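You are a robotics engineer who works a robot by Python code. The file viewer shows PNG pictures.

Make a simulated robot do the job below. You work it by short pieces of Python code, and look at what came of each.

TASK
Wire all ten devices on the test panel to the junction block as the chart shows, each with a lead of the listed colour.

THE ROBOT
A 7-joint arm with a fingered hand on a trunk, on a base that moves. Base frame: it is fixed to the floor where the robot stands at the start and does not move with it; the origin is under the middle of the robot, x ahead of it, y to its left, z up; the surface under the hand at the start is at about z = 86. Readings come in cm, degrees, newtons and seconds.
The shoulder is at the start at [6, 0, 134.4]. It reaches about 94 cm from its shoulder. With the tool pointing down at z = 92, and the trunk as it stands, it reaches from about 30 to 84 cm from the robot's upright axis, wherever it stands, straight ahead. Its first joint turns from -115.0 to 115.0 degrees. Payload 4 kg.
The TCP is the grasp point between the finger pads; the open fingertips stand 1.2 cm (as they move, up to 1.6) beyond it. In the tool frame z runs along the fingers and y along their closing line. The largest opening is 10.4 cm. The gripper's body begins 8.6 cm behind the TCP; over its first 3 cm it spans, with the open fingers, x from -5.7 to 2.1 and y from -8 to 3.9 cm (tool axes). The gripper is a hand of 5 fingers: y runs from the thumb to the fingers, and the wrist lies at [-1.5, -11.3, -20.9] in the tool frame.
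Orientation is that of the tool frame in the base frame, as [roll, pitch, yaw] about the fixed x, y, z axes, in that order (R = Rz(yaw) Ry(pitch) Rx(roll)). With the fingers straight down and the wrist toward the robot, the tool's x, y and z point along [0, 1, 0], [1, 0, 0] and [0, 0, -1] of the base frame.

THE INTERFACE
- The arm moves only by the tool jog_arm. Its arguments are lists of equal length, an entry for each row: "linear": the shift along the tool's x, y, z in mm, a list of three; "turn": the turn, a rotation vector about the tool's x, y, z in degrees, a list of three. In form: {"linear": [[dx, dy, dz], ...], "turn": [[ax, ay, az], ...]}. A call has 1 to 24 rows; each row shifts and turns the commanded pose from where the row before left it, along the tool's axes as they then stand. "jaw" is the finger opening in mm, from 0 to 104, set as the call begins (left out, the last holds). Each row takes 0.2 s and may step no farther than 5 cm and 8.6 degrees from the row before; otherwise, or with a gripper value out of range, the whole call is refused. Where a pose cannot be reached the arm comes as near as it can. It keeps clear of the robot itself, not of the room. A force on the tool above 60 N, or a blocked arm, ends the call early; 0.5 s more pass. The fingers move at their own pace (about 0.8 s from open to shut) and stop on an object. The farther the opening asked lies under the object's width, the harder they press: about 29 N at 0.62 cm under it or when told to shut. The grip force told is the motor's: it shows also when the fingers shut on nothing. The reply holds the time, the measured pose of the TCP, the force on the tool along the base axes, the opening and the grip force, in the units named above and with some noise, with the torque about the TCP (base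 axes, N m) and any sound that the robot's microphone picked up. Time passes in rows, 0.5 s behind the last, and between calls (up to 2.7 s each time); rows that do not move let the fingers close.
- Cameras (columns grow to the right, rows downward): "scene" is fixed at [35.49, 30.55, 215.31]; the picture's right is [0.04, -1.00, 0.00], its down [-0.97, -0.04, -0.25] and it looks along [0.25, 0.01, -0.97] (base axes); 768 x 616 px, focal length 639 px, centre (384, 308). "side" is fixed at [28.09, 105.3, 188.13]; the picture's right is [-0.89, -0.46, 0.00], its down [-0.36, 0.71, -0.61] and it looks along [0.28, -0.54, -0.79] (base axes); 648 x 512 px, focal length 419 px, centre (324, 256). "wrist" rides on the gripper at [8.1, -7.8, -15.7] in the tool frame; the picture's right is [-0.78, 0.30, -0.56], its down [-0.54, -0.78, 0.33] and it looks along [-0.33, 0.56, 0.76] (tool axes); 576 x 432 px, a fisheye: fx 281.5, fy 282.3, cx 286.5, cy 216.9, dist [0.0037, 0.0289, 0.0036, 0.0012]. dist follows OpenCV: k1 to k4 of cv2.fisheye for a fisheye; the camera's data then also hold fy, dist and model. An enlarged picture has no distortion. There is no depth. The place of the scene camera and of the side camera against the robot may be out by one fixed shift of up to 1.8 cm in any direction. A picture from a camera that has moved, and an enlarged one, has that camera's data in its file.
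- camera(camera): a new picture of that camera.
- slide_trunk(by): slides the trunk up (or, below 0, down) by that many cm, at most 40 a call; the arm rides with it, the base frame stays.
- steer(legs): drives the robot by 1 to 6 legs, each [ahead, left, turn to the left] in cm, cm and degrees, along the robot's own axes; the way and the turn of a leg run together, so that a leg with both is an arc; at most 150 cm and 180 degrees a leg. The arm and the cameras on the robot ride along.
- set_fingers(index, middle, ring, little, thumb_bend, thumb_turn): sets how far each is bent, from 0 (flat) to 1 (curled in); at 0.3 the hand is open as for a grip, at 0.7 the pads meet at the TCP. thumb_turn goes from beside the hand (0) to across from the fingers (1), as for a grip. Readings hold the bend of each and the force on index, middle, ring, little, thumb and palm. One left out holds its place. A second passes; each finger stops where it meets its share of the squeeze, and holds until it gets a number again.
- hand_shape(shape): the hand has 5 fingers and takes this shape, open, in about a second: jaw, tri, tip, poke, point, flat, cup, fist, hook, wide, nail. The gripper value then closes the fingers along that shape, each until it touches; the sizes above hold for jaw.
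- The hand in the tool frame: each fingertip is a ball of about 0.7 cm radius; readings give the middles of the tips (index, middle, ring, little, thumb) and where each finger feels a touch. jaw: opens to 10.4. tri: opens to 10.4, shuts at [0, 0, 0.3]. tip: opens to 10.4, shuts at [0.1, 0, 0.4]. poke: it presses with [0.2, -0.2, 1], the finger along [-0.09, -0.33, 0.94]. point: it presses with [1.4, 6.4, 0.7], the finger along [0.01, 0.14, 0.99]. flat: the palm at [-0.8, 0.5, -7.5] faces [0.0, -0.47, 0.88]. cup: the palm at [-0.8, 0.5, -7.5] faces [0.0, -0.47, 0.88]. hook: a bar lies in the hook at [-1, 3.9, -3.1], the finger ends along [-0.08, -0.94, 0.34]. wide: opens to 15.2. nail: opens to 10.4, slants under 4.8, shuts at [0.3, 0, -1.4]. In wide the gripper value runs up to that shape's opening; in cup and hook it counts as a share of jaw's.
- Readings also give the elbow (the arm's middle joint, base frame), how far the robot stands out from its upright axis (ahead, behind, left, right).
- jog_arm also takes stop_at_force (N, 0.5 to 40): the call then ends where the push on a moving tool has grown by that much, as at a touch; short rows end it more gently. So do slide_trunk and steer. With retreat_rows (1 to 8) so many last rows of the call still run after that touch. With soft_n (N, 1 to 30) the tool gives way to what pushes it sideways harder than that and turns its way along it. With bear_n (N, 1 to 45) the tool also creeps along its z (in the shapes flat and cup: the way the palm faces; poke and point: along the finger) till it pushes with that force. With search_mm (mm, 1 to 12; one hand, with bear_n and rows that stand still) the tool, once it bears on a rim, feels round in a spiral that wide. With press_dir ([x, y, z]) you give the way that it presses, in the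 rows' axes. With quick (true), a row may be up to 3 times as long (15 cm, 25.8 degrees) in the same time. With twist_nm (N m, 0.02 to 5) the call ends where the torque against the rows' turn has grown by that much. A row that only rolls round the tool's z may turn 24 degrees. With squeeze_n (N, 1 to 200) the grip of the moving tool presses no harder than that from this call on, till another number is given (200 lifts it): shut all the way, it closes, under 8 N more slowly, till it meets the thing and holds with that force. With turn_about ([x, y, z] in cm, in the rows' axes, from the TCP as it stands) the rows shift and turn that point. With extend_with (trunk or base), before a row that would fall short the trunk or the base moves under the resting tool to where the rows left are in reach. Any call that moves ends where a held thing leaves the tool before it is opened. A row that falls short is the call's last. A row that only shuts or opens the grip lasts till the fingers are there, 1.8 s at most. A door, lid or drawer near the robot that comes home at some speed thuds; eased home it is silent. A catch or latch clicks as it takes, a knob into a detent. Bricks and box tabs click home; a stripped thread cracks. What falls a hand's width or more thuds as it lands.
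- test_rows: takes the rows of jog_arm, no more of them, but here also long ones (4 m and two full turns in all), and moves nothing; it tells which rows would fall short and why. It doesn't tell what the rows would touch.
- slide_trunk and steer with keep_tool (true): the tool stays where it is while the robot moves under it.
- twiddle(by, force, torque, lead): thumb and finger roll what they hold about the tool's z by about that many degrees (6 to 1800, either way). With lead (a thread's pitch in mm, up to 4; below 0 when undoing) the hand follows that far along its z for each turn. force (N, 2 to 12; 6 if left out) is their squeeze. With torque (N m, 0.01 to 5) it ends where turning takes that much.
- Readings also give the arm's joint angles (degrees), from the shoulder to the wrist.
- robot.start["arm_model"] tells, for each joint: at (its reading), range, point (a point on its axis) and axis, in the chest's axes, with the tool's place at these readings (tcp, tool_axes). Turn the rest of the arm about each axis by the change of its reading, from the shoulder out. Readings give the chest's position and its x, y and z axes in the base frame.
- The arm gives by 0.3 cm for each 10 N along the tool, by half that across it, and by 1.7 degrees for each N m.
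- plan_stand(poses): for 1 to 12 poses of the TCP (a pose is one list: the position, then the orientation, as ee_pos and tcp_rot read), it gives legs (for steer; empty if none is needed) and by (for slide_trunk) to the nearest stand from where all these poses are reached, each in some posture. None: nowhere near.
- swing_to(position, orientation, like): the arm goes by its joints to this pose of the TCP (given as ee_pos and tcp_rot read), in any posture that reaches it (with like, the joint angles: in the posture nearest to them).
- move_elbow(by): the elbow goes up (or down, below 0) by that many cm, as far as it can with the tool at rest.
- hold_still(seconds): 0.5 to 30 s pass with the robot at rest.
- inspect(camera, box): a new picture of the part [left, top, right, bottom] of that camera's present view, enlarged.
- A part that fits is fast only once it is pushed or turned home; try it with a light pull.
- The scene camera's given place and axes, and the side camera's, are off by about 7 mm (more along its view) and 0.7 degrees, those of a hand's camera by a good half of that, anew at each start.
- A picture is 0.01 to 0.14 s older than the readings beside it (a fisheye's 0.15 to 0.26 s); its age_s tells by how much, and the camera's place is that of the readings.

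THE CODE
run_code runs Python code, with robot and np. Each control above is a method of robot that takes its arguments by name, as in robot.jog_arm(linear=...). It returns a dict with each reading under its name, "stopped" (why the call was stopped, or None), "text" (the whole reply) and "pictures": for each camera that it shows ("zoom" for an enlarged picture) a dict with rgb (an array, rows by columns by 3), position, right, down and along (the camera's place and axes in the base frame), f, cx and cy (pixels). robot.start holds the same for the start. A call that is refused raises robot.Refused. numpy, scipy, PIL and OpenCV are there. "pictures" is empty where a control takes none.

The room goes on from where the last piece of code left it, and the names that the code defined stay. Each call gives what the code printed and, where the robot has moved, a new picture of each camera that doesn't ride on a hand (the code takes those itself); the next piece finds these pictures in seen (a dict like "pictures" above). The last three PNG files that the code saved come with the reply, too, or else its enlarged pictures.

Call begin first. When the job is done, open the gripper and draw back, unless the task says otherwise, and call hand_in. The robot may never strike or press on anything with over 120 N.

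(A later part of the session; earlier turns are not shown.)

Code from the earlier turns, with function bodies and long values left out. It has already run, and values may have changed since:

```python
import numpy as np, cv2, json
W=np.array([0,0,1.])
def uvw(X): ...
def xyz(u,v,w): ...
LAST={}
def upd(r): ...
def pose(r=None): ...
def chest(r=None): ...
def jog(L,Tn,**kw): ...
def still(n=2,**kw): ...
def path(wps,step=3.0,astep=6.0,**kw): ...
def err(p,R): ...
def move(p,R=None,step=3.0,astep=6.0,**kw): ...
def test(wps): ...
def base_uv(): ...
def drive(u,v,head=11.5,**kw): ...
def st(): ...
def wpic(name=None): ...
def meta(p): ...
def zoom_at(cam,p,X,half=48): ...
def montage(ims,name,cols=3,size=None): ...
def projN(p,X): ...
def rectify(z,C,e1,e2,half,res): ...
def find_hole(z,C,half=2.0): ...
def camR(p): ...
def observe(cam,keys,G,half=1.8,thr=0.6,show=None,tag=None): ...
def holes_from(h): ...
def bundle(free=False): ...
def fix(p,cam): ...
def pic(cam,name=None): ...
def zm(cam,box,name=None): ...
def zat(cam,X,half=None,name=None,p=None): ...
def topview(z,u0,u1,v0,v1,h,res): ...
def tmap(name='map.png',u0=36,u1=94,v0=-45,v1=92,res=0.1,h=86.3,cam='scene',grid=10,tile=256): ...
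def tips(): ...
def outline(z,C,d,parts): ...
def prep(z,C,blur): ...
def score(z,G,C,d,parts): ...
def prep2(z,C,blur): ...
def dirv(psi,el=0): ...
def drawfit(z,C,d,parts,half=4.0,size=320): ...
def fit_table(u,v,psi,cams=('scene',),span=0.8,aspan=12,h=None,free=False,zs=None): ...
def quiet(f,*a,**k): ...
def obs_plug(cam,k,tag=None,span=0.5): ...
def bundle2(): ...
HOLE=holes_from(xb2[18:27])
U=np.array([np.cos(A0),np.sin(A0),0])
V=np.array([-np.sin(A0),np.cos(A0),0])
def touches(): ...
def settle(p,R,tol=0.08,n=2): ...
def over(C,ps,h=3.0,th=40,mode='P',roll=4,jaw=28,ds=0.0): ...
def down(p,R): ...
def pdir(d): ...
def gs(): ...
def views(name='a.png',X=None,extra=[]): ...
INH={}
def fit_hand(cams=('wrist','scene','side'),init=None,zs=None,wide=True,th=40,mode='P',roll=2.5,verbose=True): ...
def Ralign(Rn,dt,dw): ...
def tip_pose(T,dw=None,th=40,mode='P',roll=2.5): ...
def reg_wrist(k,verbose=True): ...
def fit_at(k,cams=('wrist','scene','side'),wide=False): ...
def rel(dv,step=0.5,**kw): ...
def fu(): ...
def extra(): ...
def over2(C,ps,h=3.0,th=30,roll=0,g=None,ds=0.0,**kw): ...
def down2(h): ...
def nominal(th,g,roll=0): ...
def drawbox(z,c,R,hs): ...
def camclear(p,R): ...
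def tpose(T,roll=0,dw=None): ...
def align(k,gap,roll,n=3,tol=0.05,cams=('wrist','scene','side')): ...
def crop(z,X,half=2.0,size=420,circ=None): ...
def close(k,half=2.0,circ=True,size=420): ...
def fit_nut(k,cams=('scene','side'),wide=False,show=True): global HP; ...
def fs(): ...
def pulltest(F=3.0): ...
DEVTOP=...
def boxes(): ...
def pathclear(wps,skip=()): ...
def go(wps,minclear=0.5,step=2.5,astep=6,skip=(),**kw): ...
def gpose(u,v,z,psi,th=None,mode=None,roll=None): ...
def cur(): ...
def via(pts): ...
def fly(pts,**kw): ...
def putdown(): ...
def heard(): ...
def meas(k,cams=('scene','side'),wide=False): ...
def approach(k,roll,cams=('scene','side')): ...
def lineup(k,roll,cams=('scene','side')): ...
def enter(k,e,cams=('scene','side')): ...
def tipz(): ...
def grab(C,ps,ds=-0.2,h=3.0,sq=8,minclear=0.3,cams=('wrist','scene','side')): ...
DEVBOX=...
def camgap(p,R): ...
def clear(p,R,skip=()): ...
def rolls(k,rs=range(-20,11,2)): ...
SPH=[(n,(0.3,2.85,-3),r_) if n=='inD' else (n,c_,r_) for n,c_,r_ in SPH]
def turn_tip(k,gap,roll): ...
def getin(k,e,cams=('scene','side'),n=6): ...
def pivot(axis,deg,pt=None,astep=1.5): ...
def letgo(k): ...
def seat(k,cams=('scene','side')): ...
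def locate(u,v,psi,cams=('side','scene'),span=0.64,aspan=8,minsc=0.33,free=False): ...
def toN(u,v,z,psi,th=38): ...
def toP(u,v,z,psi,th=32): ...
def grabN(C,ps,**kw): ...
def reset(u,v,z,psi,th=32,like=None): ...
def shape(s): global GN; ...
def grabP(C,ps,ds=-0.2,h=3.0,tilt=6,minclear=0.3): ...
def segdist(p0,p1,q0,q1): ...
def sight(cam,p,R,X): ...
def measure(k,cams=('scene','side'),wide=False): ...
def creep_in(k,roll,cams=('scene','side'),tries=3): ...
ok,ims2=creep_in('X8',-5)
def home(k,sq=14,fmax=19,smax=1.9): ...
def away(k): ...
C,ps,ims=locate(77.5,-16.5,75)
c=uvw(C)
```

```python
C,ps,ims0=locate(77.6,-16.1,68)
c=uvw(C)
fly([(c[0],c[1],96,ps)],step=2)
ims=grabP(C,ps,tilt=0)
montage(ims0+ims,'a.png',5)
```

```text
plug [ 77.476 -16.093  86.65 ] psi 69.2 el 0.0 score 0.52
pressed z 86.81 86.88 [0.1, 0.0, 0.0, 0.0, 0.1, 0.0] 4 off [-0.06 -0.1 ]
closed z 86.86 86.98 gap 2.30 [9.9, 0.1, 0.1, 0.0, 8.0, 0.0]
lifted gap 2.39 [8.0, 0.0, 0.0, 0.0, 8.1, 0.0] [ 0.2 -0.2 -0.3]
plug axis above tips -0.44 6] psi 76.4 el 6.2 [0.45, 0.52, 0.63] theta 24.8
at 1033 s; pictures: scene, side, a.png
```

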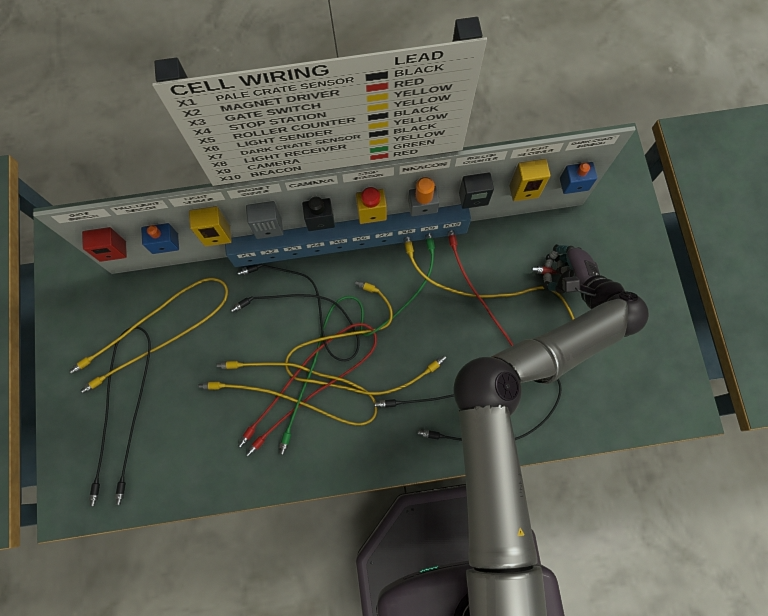

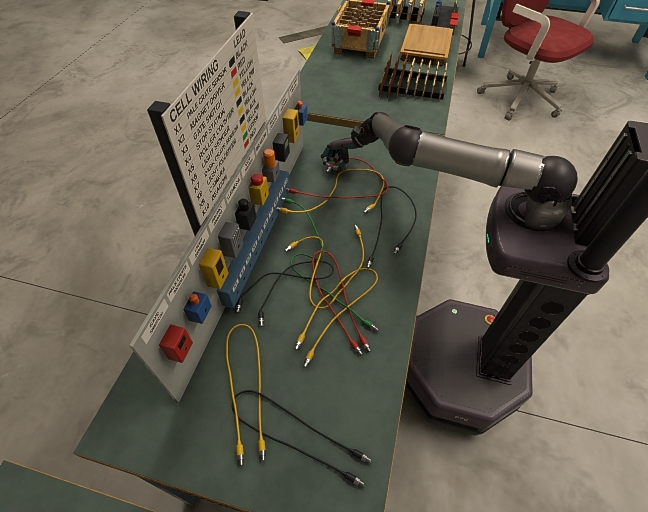

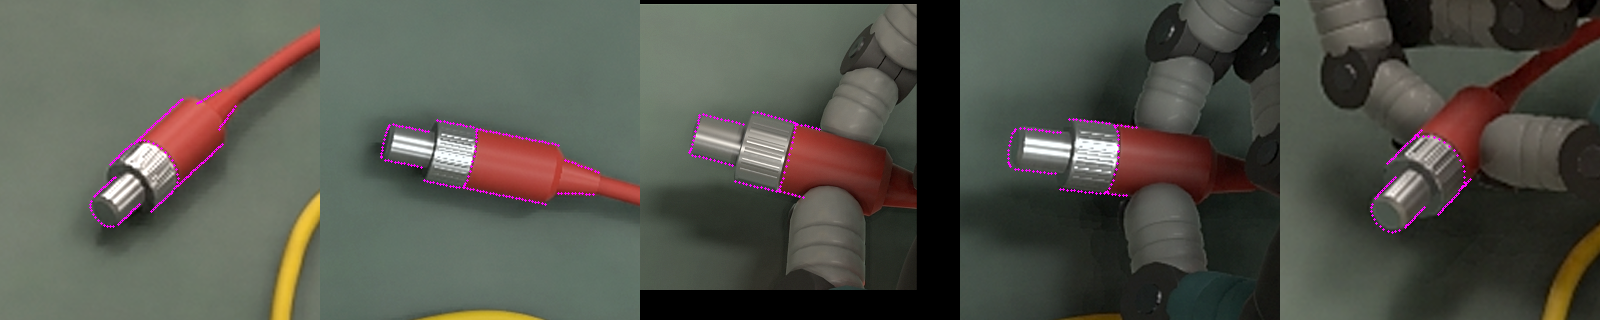

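```python
g,ps=cur(); fly([(80.3,-16.5,g[2],62)],step=1)
putdown()
C,ps,ims0=locate(80.3,-16.3,68,span=0.9,aspan=14)
ims=grabP(C,ps,tilt=0)
montage(ims0+ims,'a.png',5)
```

```text
STOPPED: stopped in row 8: the force on the tool changed by as much as was aske
put at (array([ 80.367, -16.5  ,  86.748]), np.float64(62.09135868521137))
plug [ 81.119 -16.413  86.65 ] psi 56.6 el 0.0 score 0.56
pressed z 86.77 86.93 [0.5, 0.0, 0.0, 0.0, 2.2, 0.0] 1 off [0.01 0.03]
closed z 86.87 86.86 gap 2.50 [9.4, 0.0, 0.0, 0.0, 7.4, 0.0]
lifted gap 2.51 [7.2, 0.0, 0.0, 0.0, 7.1, 0.0] [ 0.4  0.1 -0.1]
plug axis above tips -0.02 8] psi 54.6 el -0.9 [0.52, 0.48, 0.51] theta 32.1
at 1050 s; pictures: scene, side, a.png
```

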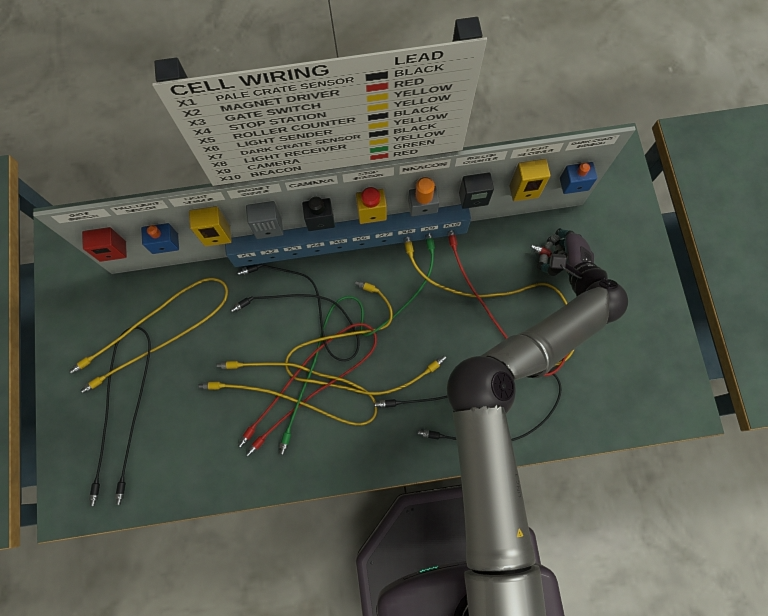

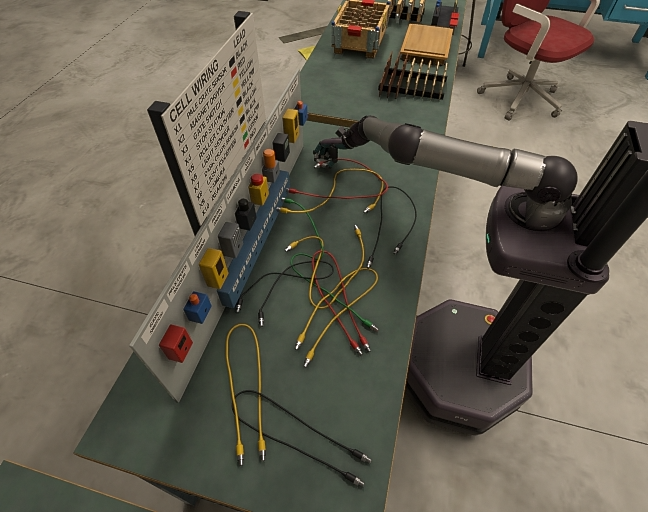

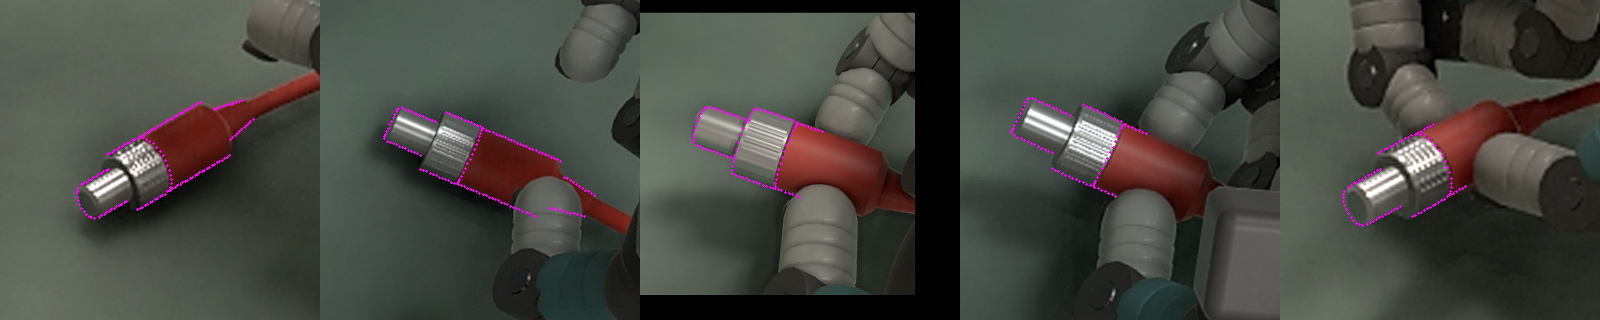

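```python
fly([(77,-14,94,40),(74,-4,100,15)],step=1.0); print(fu(),LAST['finger forces'])
fly([(76,10,104.5,0)],step=1.0); still(2); print(fu(),LAST['finger forces']); st()
ims=fit_hand(init=(INH['c'],INH['d']))
montage(ims+close('BEACON',size=320),'a.png',3)
```

```text
[ 0.041  0.196 -1.3  ] [7.0, 0.1, 0.0, 0.0, 7.1, 0.0]
[0.099 0.184 0.19 ] [6.4, 0.0, 0.1, 0.0, 6.4, 0.0]
tcp [ 76.389   9.943 103.29 ] rot [-179.6, -31.1, 11.7] q [-29.5, 46.0, -23.0, 90.9, 132.4, -37.8, -27.6] F [0.5, -0.6, -0.2] w 0.8 base (array([10.307,  9.867]), 11.4) elb [ 38.397  22.089 144.24 ]
in hand c [ 0.367 -0.17  -1.21 ] d [ 0.888 -0.037  0.459] tip [ 79.249  10.228 104.725] psi 2.2 el 3.7 [0.54, 0.51, 0.51]
at 1059 s; pictures: scene, side, a.png
```

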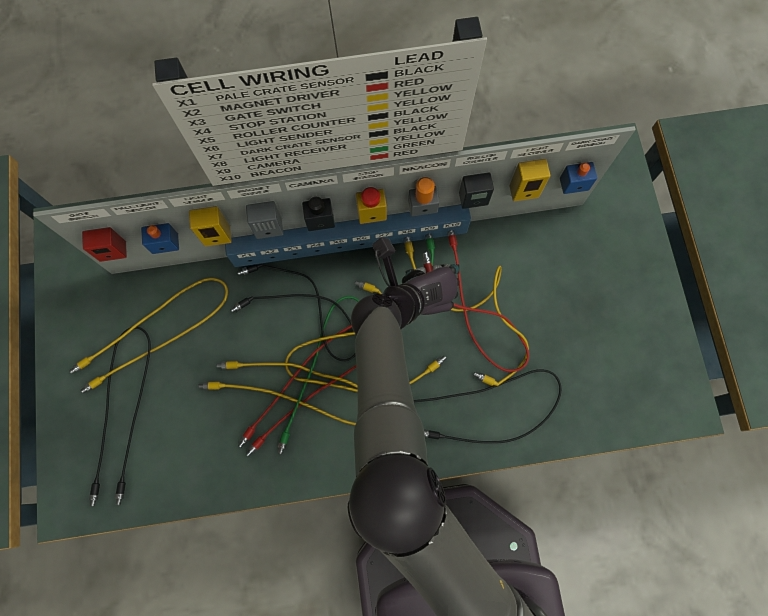

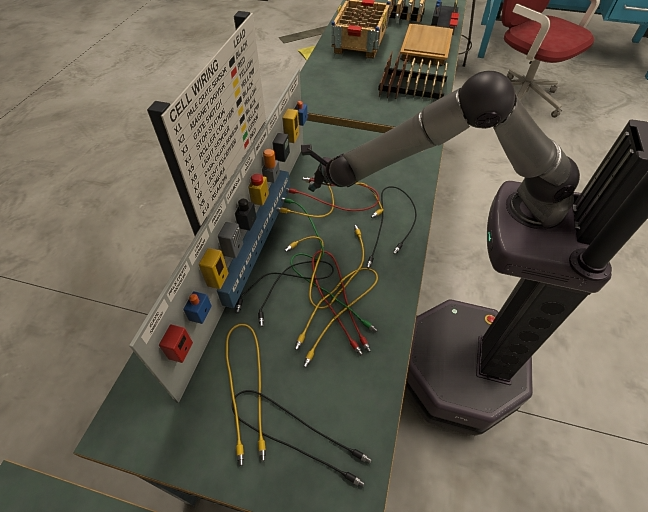

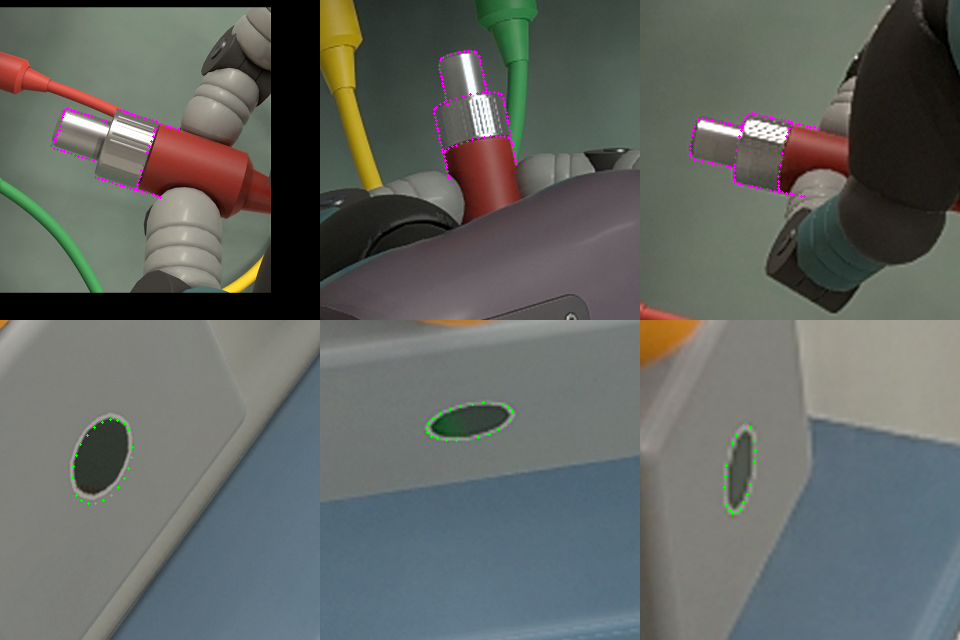

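```python
k='BEACON'; roll=-5
ims=approach(k,roll)
ok,ims=creep_in(k,roll); print(ok)
montage(ims+close(k,size=320),'a.png',5)
```

```text
final (1.2, 'thT', 'BEACON') cam: gap to face -0.6, v 16.4..20.4, z 118.5..122.2
  tip-hole [-2.33  0.11  0.15] dir 0.6 4.4 [0.57, 0.43, 0.43]
  in hand [ 0.199 -0.354 -1.169] [ 0.921 -0.04   0.388] F [-0.219 -0.465 -0.14 ]
  tip-hole [-1.5   0.2   0.61] dir 2.2 8.7 [0.28, 0.36]
  tip-hole [-1.66  0.01  0.66] dir 4.4 13.7 [0.14, 0.14]
Traceback (most recent call last):
  File "code98", line 3, in <module>
    ok,ims=creep_in(k,roll); print(ok)
           ~~~~~~~~^^^^^^^^
  File "code80", line 8, in creep_in
    turn_tip(k,1.5,roll); e,d,ims=measure(k,cams)
                                  ~~~~~~~^^^^^^^^
  File "code80", line 4, in measure
    if min(sc_)<0.25: montage(ims,'a.png',3); raise RuntimeError('a camera does not see the plug')
                                              ^^^^^^^^^^^^^^^^^^^^^^^^^^^^^^^^^^^^^^^^^^^^^^^^^^^^
RuntimeError: a camera does not see the plug
at 1069 s; pictures: scene, side, a.png
```

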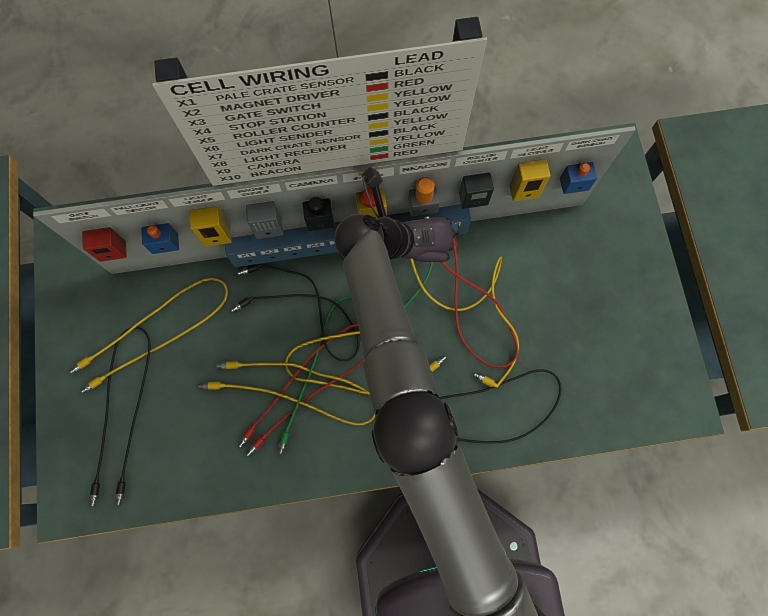

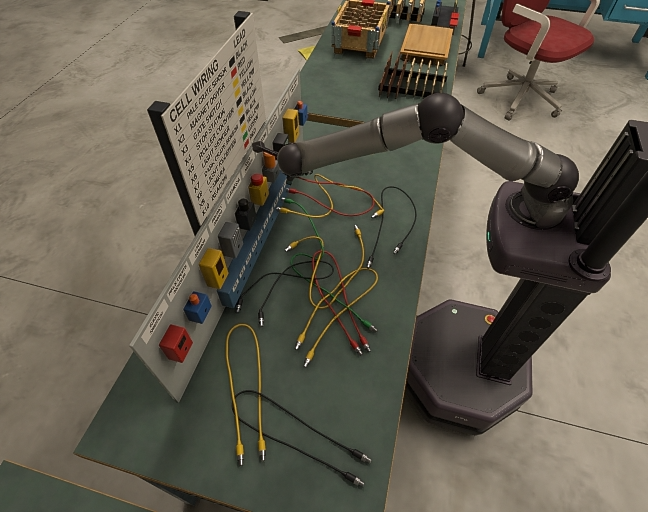

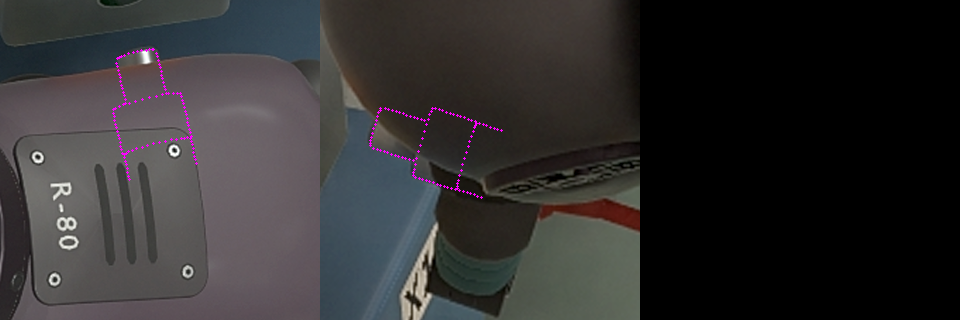

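```python
st(); print(camgap(*pose()),LAST['finger forces'])
rel(-U*3,step=0.6); still(2)
pivot(-V,10,pt=INH['c'])
ims=fit_hand(init=(INH['c'],INH['d']))
print('theta %.1f'%np.degrees(np.arctan2(INH['d'][2],INH['d'][0]))); st()
w=pic('wrist')
montage(ims+[cv2.resize(w['rgb'],(426,320))],'a.png',4)
```

```text
tcp [ 83.086   8.11  102.65 ] rot [174.4, -14.4, 9.5] q [-17.1, 60.8, -12.5, 55.8, 143.1, -67.0, -55.5] F [0.5, 0.3, -0.3] w 0.8 base (array([10.307,  9.867]), 11.4) elb [ 45.238  18.837 136.74 ]
(2.96, 'panel') [6.9, 0.0, 0.0, 0.0, 6.6, 0.1]
in hand c [ 0.408 -0.271 -1.219] d [ 0.995 -0.041 -0.092] tip [ 82.935   8.729 105.585] psi 1.0 el 29.3 [0.31, 0.38, 0.33]
theta -5.3
tcp [ 80.263   8.289 102.78 ] rot [174.4, -24.3, 9.5] q [-22.5, 53.9, -16.6, 73.4, 136.6, -54.0, -38.7] F [0.4, 0.1, 0.4] w 0.89 base (array([10.307,  9.867]), 11.4) elb [ 42.392  20.624 140.43 ]
at 1076 s; pictures: scene, side, a.png
```

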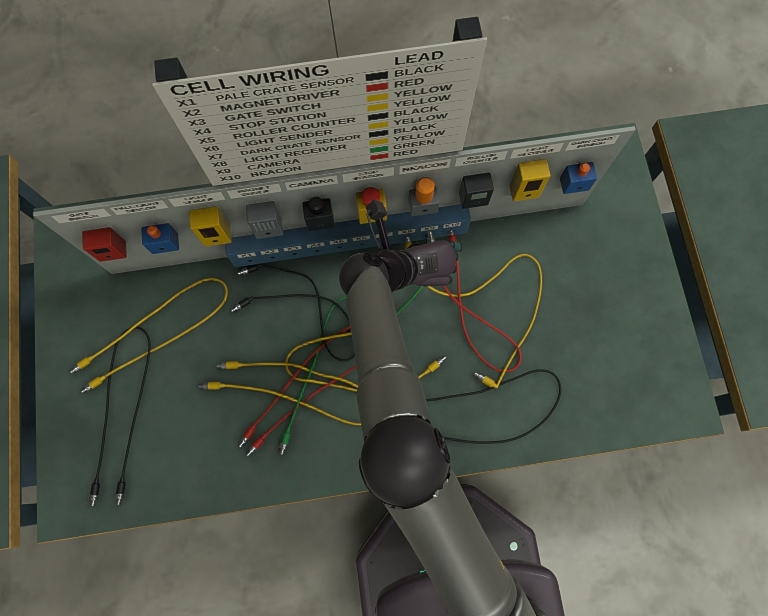

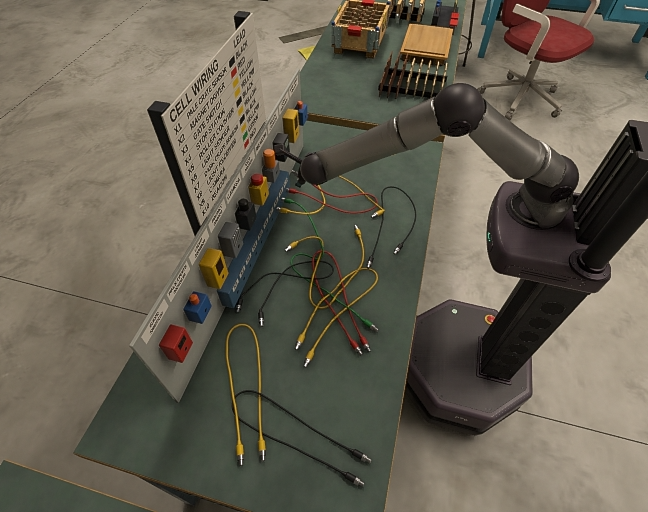

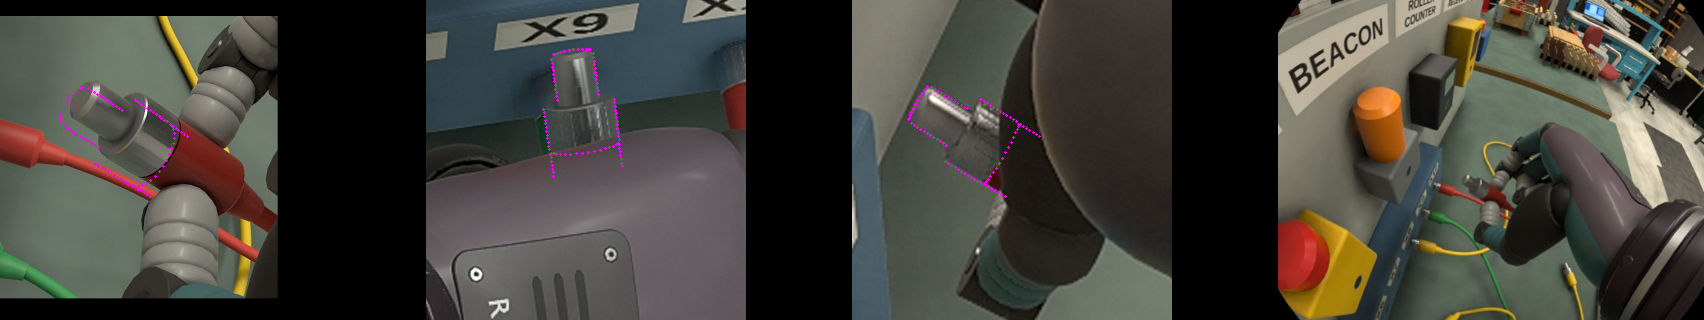

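```python
def theta(): return np.degrees(np.arctan2(INH['d'][2],INH['d'][0]))
out=[]
for i in range(3):
    ims,s=quiet(fit_hand,('wrist',),init=(INH['c'],INH['d']),wide=True); print(LAST['t'],'theta %.1f'%theta(),INH['c'],s.strip()[-30:]); out+=ims; still(5)
a=zat('side',xyz(72,0,94),half=70)['rgb']; b=zat('scene',xyz(72,0,92),half=100)['rgb']
montage(out,'a.png',3); montage([a,b],'b.png',2)
```

```text
1076.2 theta 0.5 [ 0.261 -0.091 -1.321] 5.366] psi -3.4 el 23.9 [0.59]
1077.3 theta -0.6 [ 0.269 -0.107 -1.328] 5.438] psi -2.9 el 25.0 [0.59]
1078.4 theta -3.0 [ 0.256 -0.015 -1.169] 5.406] psi -1.0 el 27.2 [0.59]
at 1080 s; pictures: scene, side, a.png, b.png
```

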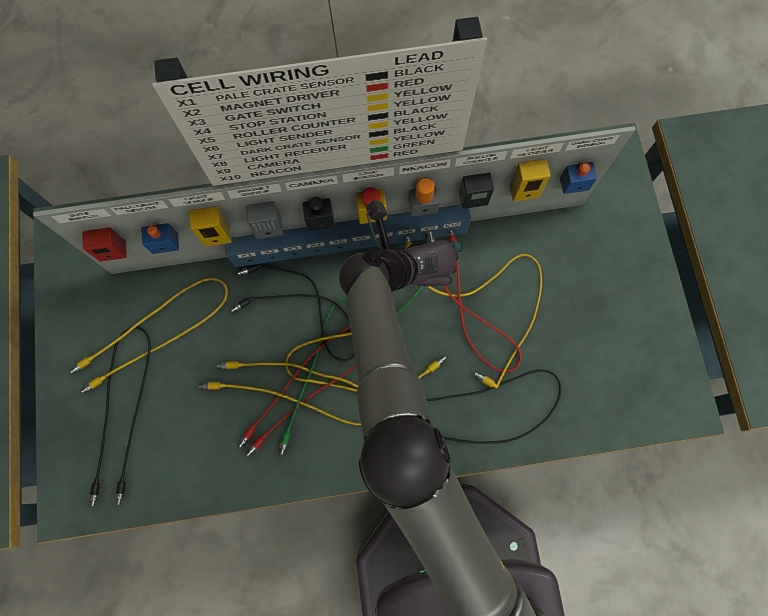

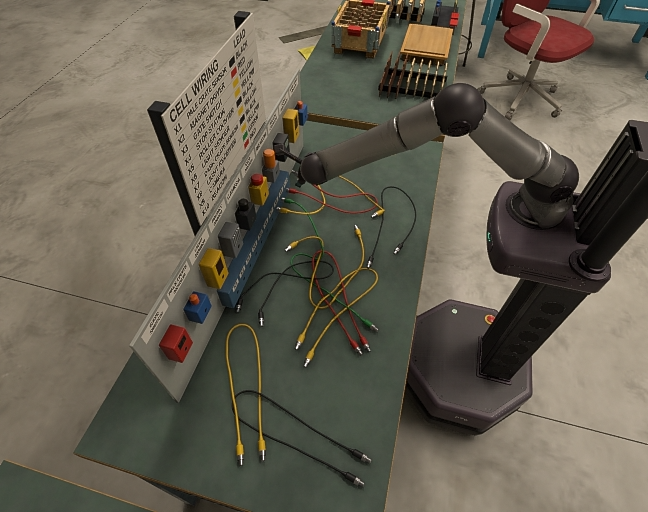

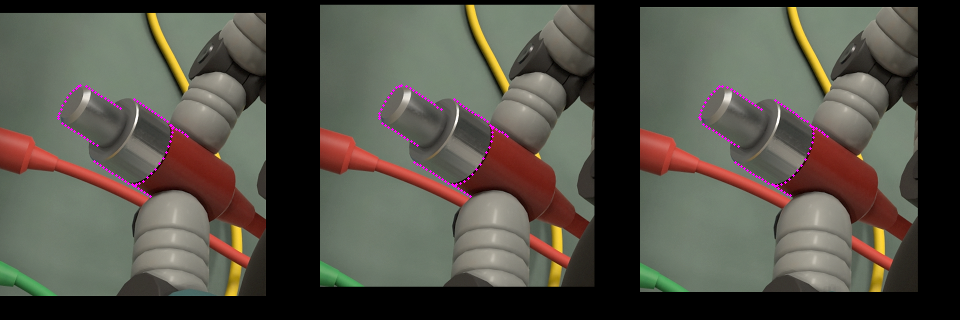

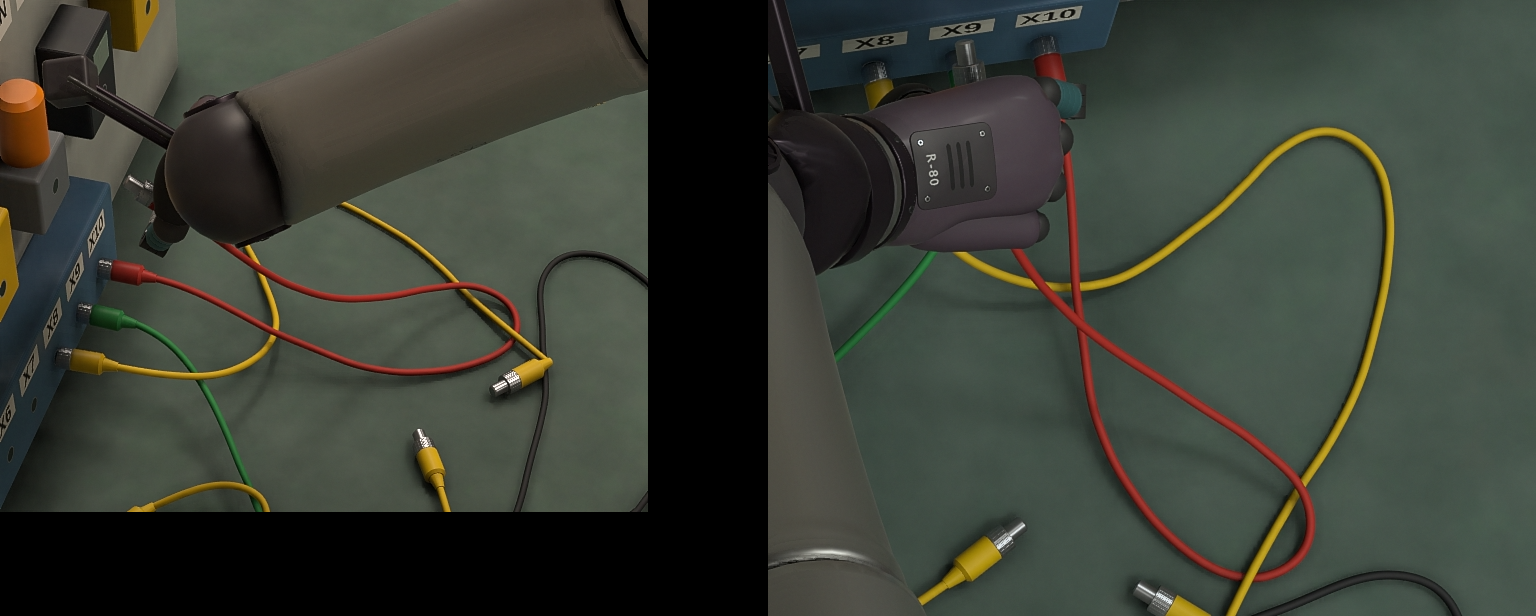

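```python
fs()
still(4,jaw=0,squeeze_n=18); fs()
still(4,jaw=0,squeeze_n=24); fs(); gs()
ims=fit_hand(init=(INH['c'],INH['d'])); print(theta())
print([b for b in boxes()]); print(DEVBOX,DEVTOP); print(SPH)
for th in (28,32,36):
  for z in (99.5,101.9):
    print(th,z,clear(*gpose(85.5,8.8,z,0,th=th,roll=-5)),camgap(*gpose(85.5,8.8,z,0,th=th,roll=-5)))
montage(ims,'a.png',3)
```

```text
F [-0.053  0.042 -0.23 ] ff 7.7 7.6 0.0 shear -0.16 0.00 tcp [ 80.273   8.287 102.79 ] []
F [-0.187 -0.063 -0.4  ] ff 8.8 8.8 0.0 shear -0.03 0.07 tcp [ 80.273   8.287 102.79 ] []
F [-0.11   0.207 -0.11 ] ff 10.4 10.3 0.1 shear 0.06 0.14 tcp [ 80.273   8.287 102.79 ] []
t 1081.3 w 0.79 ff [10.4, 0.1, 0.0, 0.0, 10.3, 0.0] tips [0.39, 1.09, -1.27] [0.19, -1.46, -1.46] ['touch: [[0.25, 0.57, -1.3], -, -, -, [0.37, -0.71, -1.47]]'] F [-0.15, 0.18, -0.11]
in hand c [ 0.401 -0.199 -1.187] d [ 0.989 -0.101 -0.111] tip [ 82.918   8.852 105.599] psi 5.1 el 29.9 [0.32, 0.39, 0.35]
-6.405976184031597
[('block', [87.77, -1.2, 89], [92, 48.1, 96.8]), ('panel', [91.6, -28, 80], [94, 75, 117]), ('chart', [93, 0, 116], [97, 50, 160]), ('GATE', [87.77, np.float64(64.9887352345755), 102.3], [92, np.float64(70.18873523457549), 110]), ('PALE', [87.77, np.float64(55.1845367739307), 102.3], [92, np.float64(60.384536773930705), 111]), ('LSEND', [87.77, np.float64(45.38033831328591), 102.3], [92, np.float64(50.580338313285914), 112]), ('MAGNET', [87.77, np.float64(35.57613985264112), 102.3], [92, np.float64(40.77613985264112), 110.5]), ('CAMERA', [87.77, np.float64(25.77194139199633), 102.3], [92, np.float64(30.97194139199633), 112.5]), ('STOP', [87.77, np.float64(15.967742931351536), 102.3], [92, np.float64(21.167742931351537), 112.5]), ('BEACON', [87.77, np.float64(6.163544470706734), 102.3], [92, np.float64(11.363544470706733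), 114]), ('ROLLER', [87.77, np.float64(-3.640653989938054), 102.3], [92, np.float64(1.559346010061946), 110]), ('LRECV', [87.77, np.float64(-13.444852450582848), 102.3], [92, np.float64(-8.244852450582849), 112]), ('DARK', [87.77, np.float64(-23.249050911227645), 102.3], [92, np.float64(-18.049050911227642), 111]), ('plugX10', [84.0, np.float64(2.057108578996071), np.float64(90.76750780750494)], [88, np.float64(3.4571085789960714), np.float64(92.16750780750495)]), ('plugX9', [84.0, np.float64(6.659454620711698), np.float64(90.76750780750494)], [88, np.float64(8.059454620711698), np.float64(92.16750780750495)]), ('plugX8', [84.0, np.float64(11.26180066242733), np.float64(90.76750780750494)], [88, np.float64(12.661800662427328), np.float64(92.16750780750495)])]
{'GATE': 108.5, 'PALE': 108, 'LSEND': 111.5, 'MAGNET': 110, 'CAMERA': 108.7, 'STOP': 108.9, 'BEACON': 106.9, 'ROLLER': 109.4, 'LRECV': 111.5, 'DARK': 107.7} {'GATE': 110, 'PALE': 111, 'LSEND': 112, 'MAGNET': 110.5, 'CAMERA': 112.5, 'STOP': 112.5, 'BEACON': 114, 'ROLLER': 110, 'LRECV': 112, 'DARK': 111}
[('thT', (0.25, -1.8, -1.5), 0.8), ('thD', (0.25, -4.3, -1.7), 0.95), ('thM', (0, -4.5, -5.5), 1.3), ('thB', (0, -4, -10), 1.8), ('inT', (0.3, 1.6, -1.4), 0.75), ('inD', (0.3, 2.85, -3), 0.85), ('inP', (0.3, 4.2, -5.5), 0.95), ('inM', (0.5, 2, -10), 1.3), ('li', (-4.4, 1.8, -4.8), 0.9), ('li2', (-4.5, 3.5, -6), 1.0), ('liM', (-4.5, 1, -10), 1.3), ('palm', (-1.5, -1, -11), 3.6), ('flange', (-1.5, -6, -14), 3.8), ('wrist', (-1.5, -11.3, -20.9), 5.0)]
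28 99.5 (1.94, 'cam', 'STOPtop') (1.94, 'STOPtop')
28 101.9 (1.5, 'inT', 'BEACON') (4.04, 'STOPtop')
32 99.5 (2.4, 'inD', 'BEACON') (2.81, 'STOPtop')
32 101.9 (1.5, 'inT', 'BEACON') (4.55, 'STOPtop')
36 99.5 (2.5, 'inD', 'BEACON') (3.76, 'STOPtop')
36 101.9 (1.5, 'inT', 'BEACON') (5.18, 'STOPtop')
at 1081 s; pictures: scene, side, a.png
```

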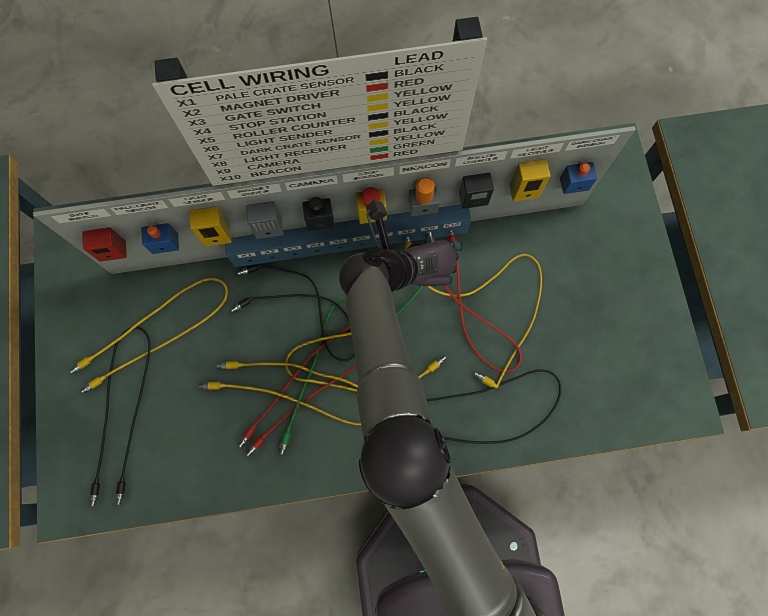

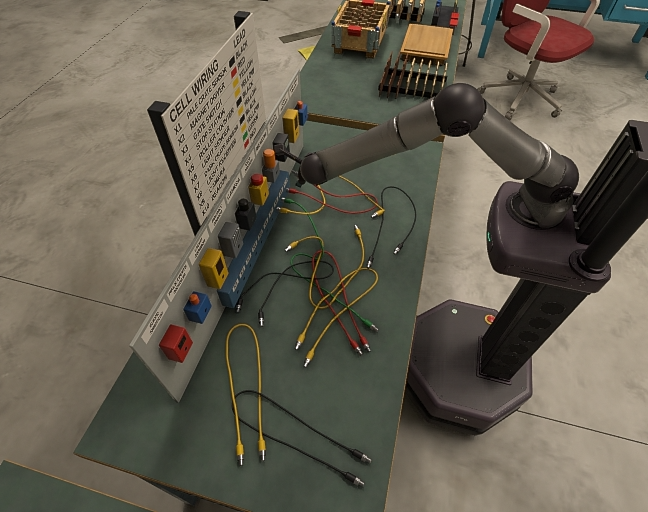

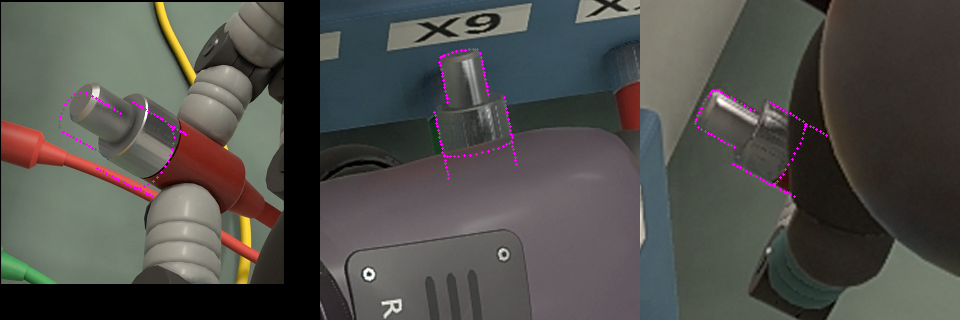

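```python
def pc(): 
    p,R=pose(); return uvw(p+R@INH['c'])
def elev():
    d=pose()[1]@INH['d']; return np.degrees(np.arcsin(d[2]))
def hth():
    R=pose()[1]; return np.degrees(np.arctan2(R[:,2]@U,-R[2,2]))
def level(k,el1=-2,zb=102.3):
    v=uvw(HOLE[k])[1]; el=elev()+2
    P=lambda e: np.array([88.2-(3.18*np.cos(np.radians(e))-.45*np.sin(np.radians(e))),v,zb-(3.18*np.sin(np.radians(e))+.45*np.cos(np.radians(e)))])
    def to(X,**kw):
        d=X-pc(); p,R=pose(); D=U*d[0]+V*d[1]+W*d[2]; c=clear(p+D,R)
        if c[0]<0.5: raise RuntimeError(f'close {c}')
        r=rel(D,**kw); return r
    a=P(el)-[0,0,0.6]; b=a.copy(); b[0]=min(pc()[0],83.5)
    to(b,step=0.8); r=to(a,step=0.5,stop_at_force=3)
    if r['stopped']: raise RuntimeError('touched early')
    for e in np.linspace(el,el1,4)[1:]:
        r=to(P(e),step=0.3,stop_at_force=4)
        if r['stopped']: break
    still(2); print('levelled at',pc(),fu().round(1),LAST['finger forces'])
    INH['d']=pose()[1].T@(U*np.cos(np.radians(el1))+W*np.sin(np.radians(el1)))
    im=[crop(zat(c,xyz(*pc())+U*2),xyz(*pc())+U*2,3.5,320) for c in ('wrist','side')]
    rel(-U*2.0,step=0.4); still(2); return im
pivot(-V,32-hth(),pt=INH['c']); print(hth(),elev())
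im=level('BEACON')
ims=fit_hand(init=(INH['c'],INH['d'])); print(theta())
montage(im+ims,'a.png',5)
```

```text
31.78988943203824 37.59088546762589
levelled at [ 85.051   8.526 101.76 ] [ 0.7  0.2 -3.8] [21.9, 0.1, 0.1, 0.1, 23.2, 0.0]
in hand c [ 0.502 -0.309 -1.455] d [ 0.814 -0.273  0.513] tip [ 85.958   9.406 102.092] psi 10.6 el -1.3 [0.3, 0.5, 0.55]
32.21715379242176
at 1095 s; pictures: scene, side, a.png
```

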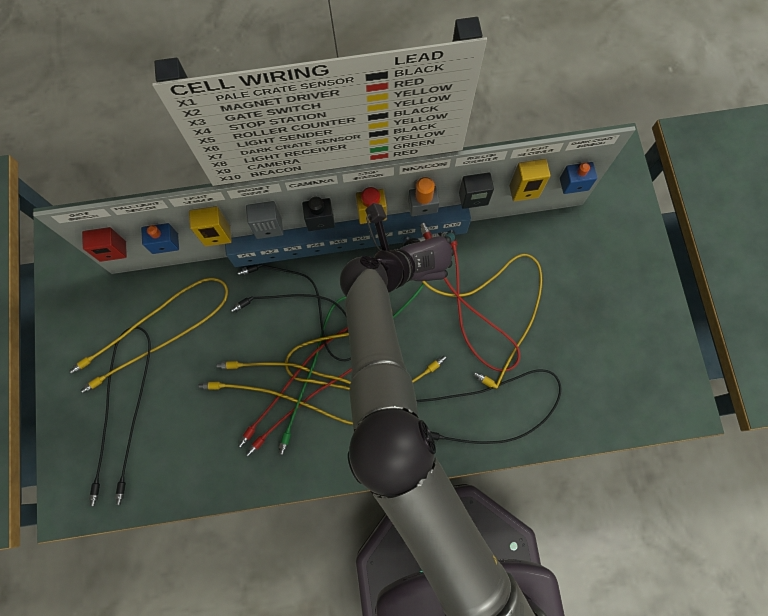

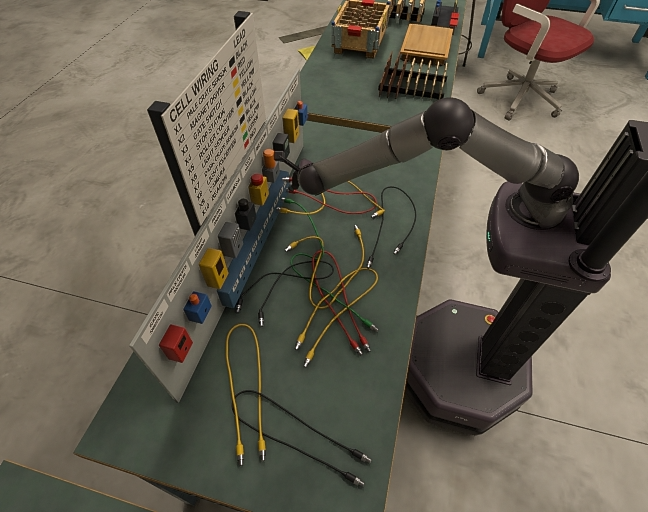

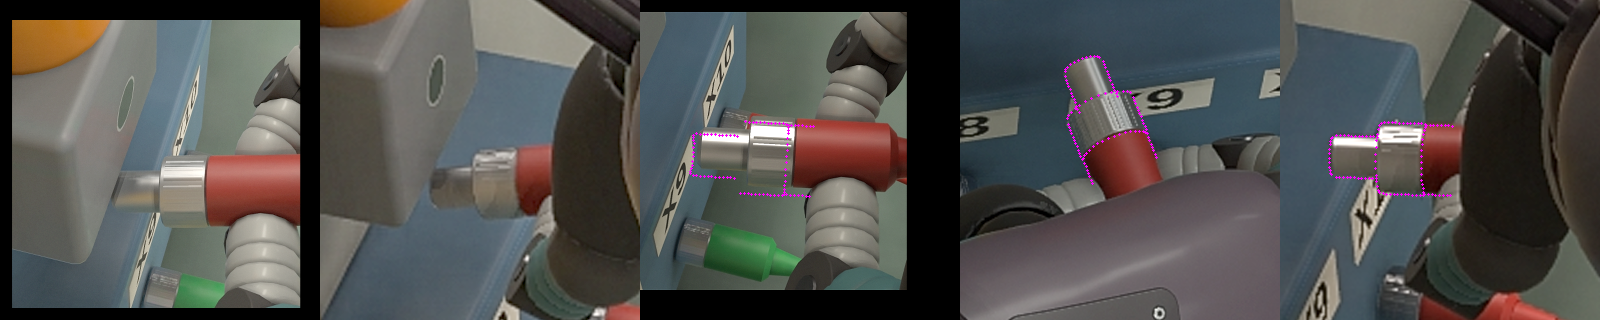

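```python
fs()
still(4,jaw=0,squeeze_n=15); fs()
still(4); fs(); gs()
ims=fit_hand(('scene','side'),init=(INH['c'],INH['d'])); print(theta())
montage(ims,'a.png',5)
```

```text
F [-0.141  0.254  0.24 ] ff 11.4 11.9 0.0 shear 0.27 0.31 tcp [ 83.141   8.374 100.69 ] []
F [-0.231  0.017 -0.01 ] ff 9.6 9.7 0.2 shear 0.15 0.14 tcp [ 83.139   8.364 100.68 ] []
F [-0.05  -0.092 -0.38 ] ff 9.1 9.2 0.0 shear 0.15 0.14 tcp [ 83.139   8.364 100.68 ] []
t 1099.2 w 0.28 ff [9.1, 0.0, 0.0, 0.0, 9.2, 0.0] tips [0.37, 0.82, -1.36] [0.09, -1.31, -1.56] ['touch: [[0.39, 0.54, -1.27], -, -, -, [0.19, -0.85, -1.49]]'] F [-0.03, -0.1, -0.38]
in hand c [ 0.467 -0.285 -1.438] d [ 0.839 -0.16   0.52 ] tip [ 85.98   9.01 102.1 ] psi 4.0 el -0.4 [0.5, 0.57]
31.787442707967028
at 1099 s; pictures: scene, side, a.png
```

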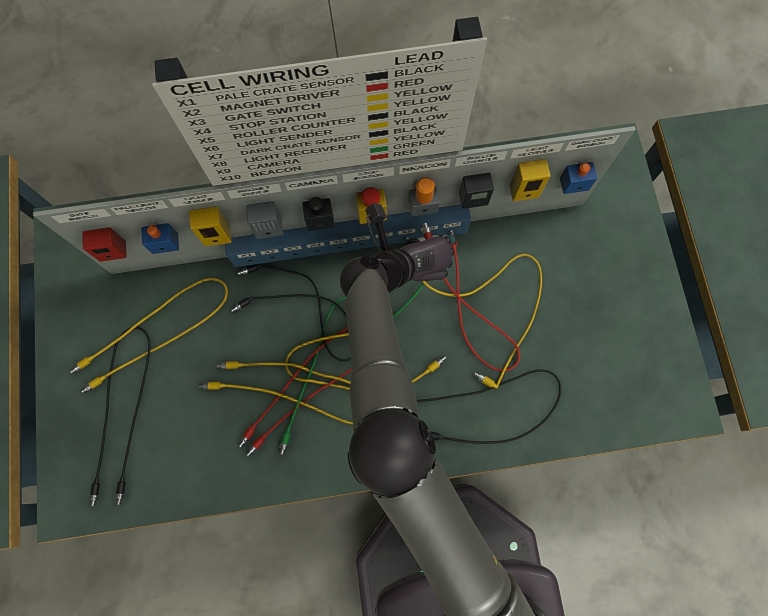

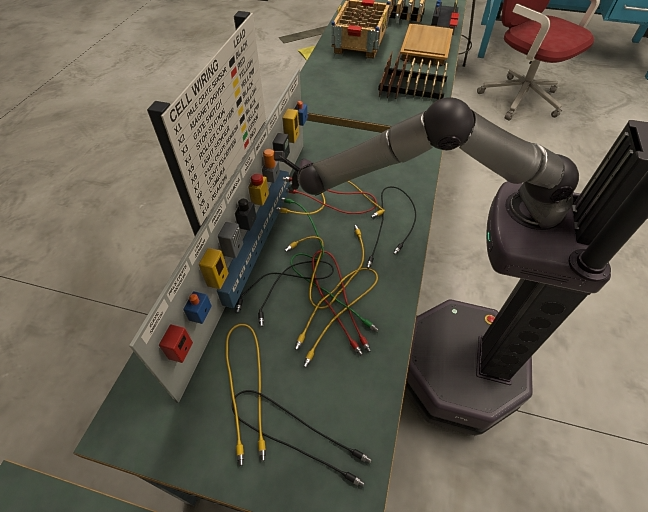

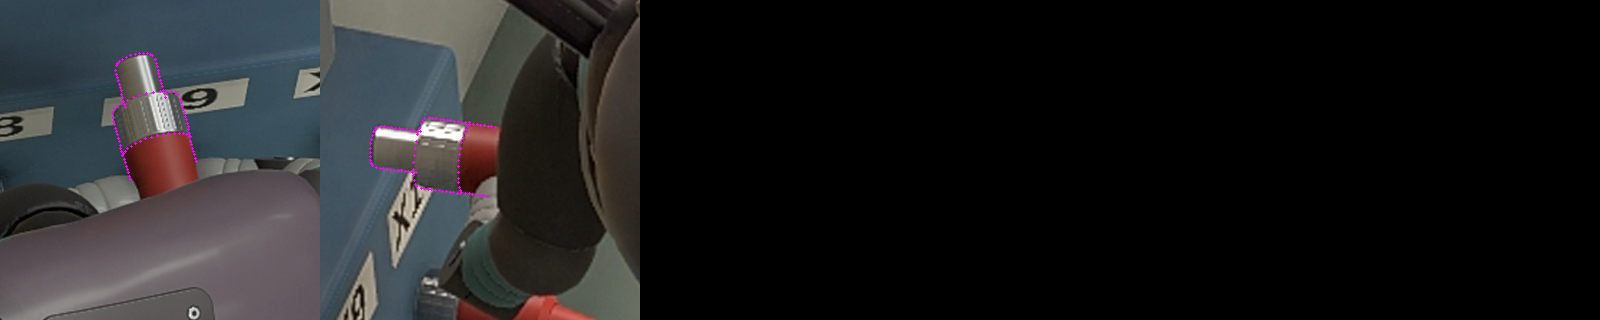

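```python
turn_tip(k,1.6,-5); e,d,ims=measure(k); fs(); print(hth(),theta())
still(5); e,d,ims2=measure(k); fs()
montage(ims+ims2,'a.png',4)
```

```text
tip-hole [-1.6  -0.06 -0.09] dir -0.2 -1.7 [0.56, 0.49]
F [ 0.268 -0.281  0.17 ] ff 9.2 9.3 0.0 shear -0.01 0.16 tcp [ 83.455   8.217 102.57 ] []
31.814423642698355 33.577488434116006
  tip-hole [-1.6  -0.06 -0.09] dir -0.1 -2.1 [0.56, 0.5]
F [ 0.016 -0.024 -0.19 ] ff 9.2 9.1 0.0 shear -0.01 0.16 tcp [ 83.455   8.217 102.56 ] []
at 1102 s; pictures: scene, side, a.png
```

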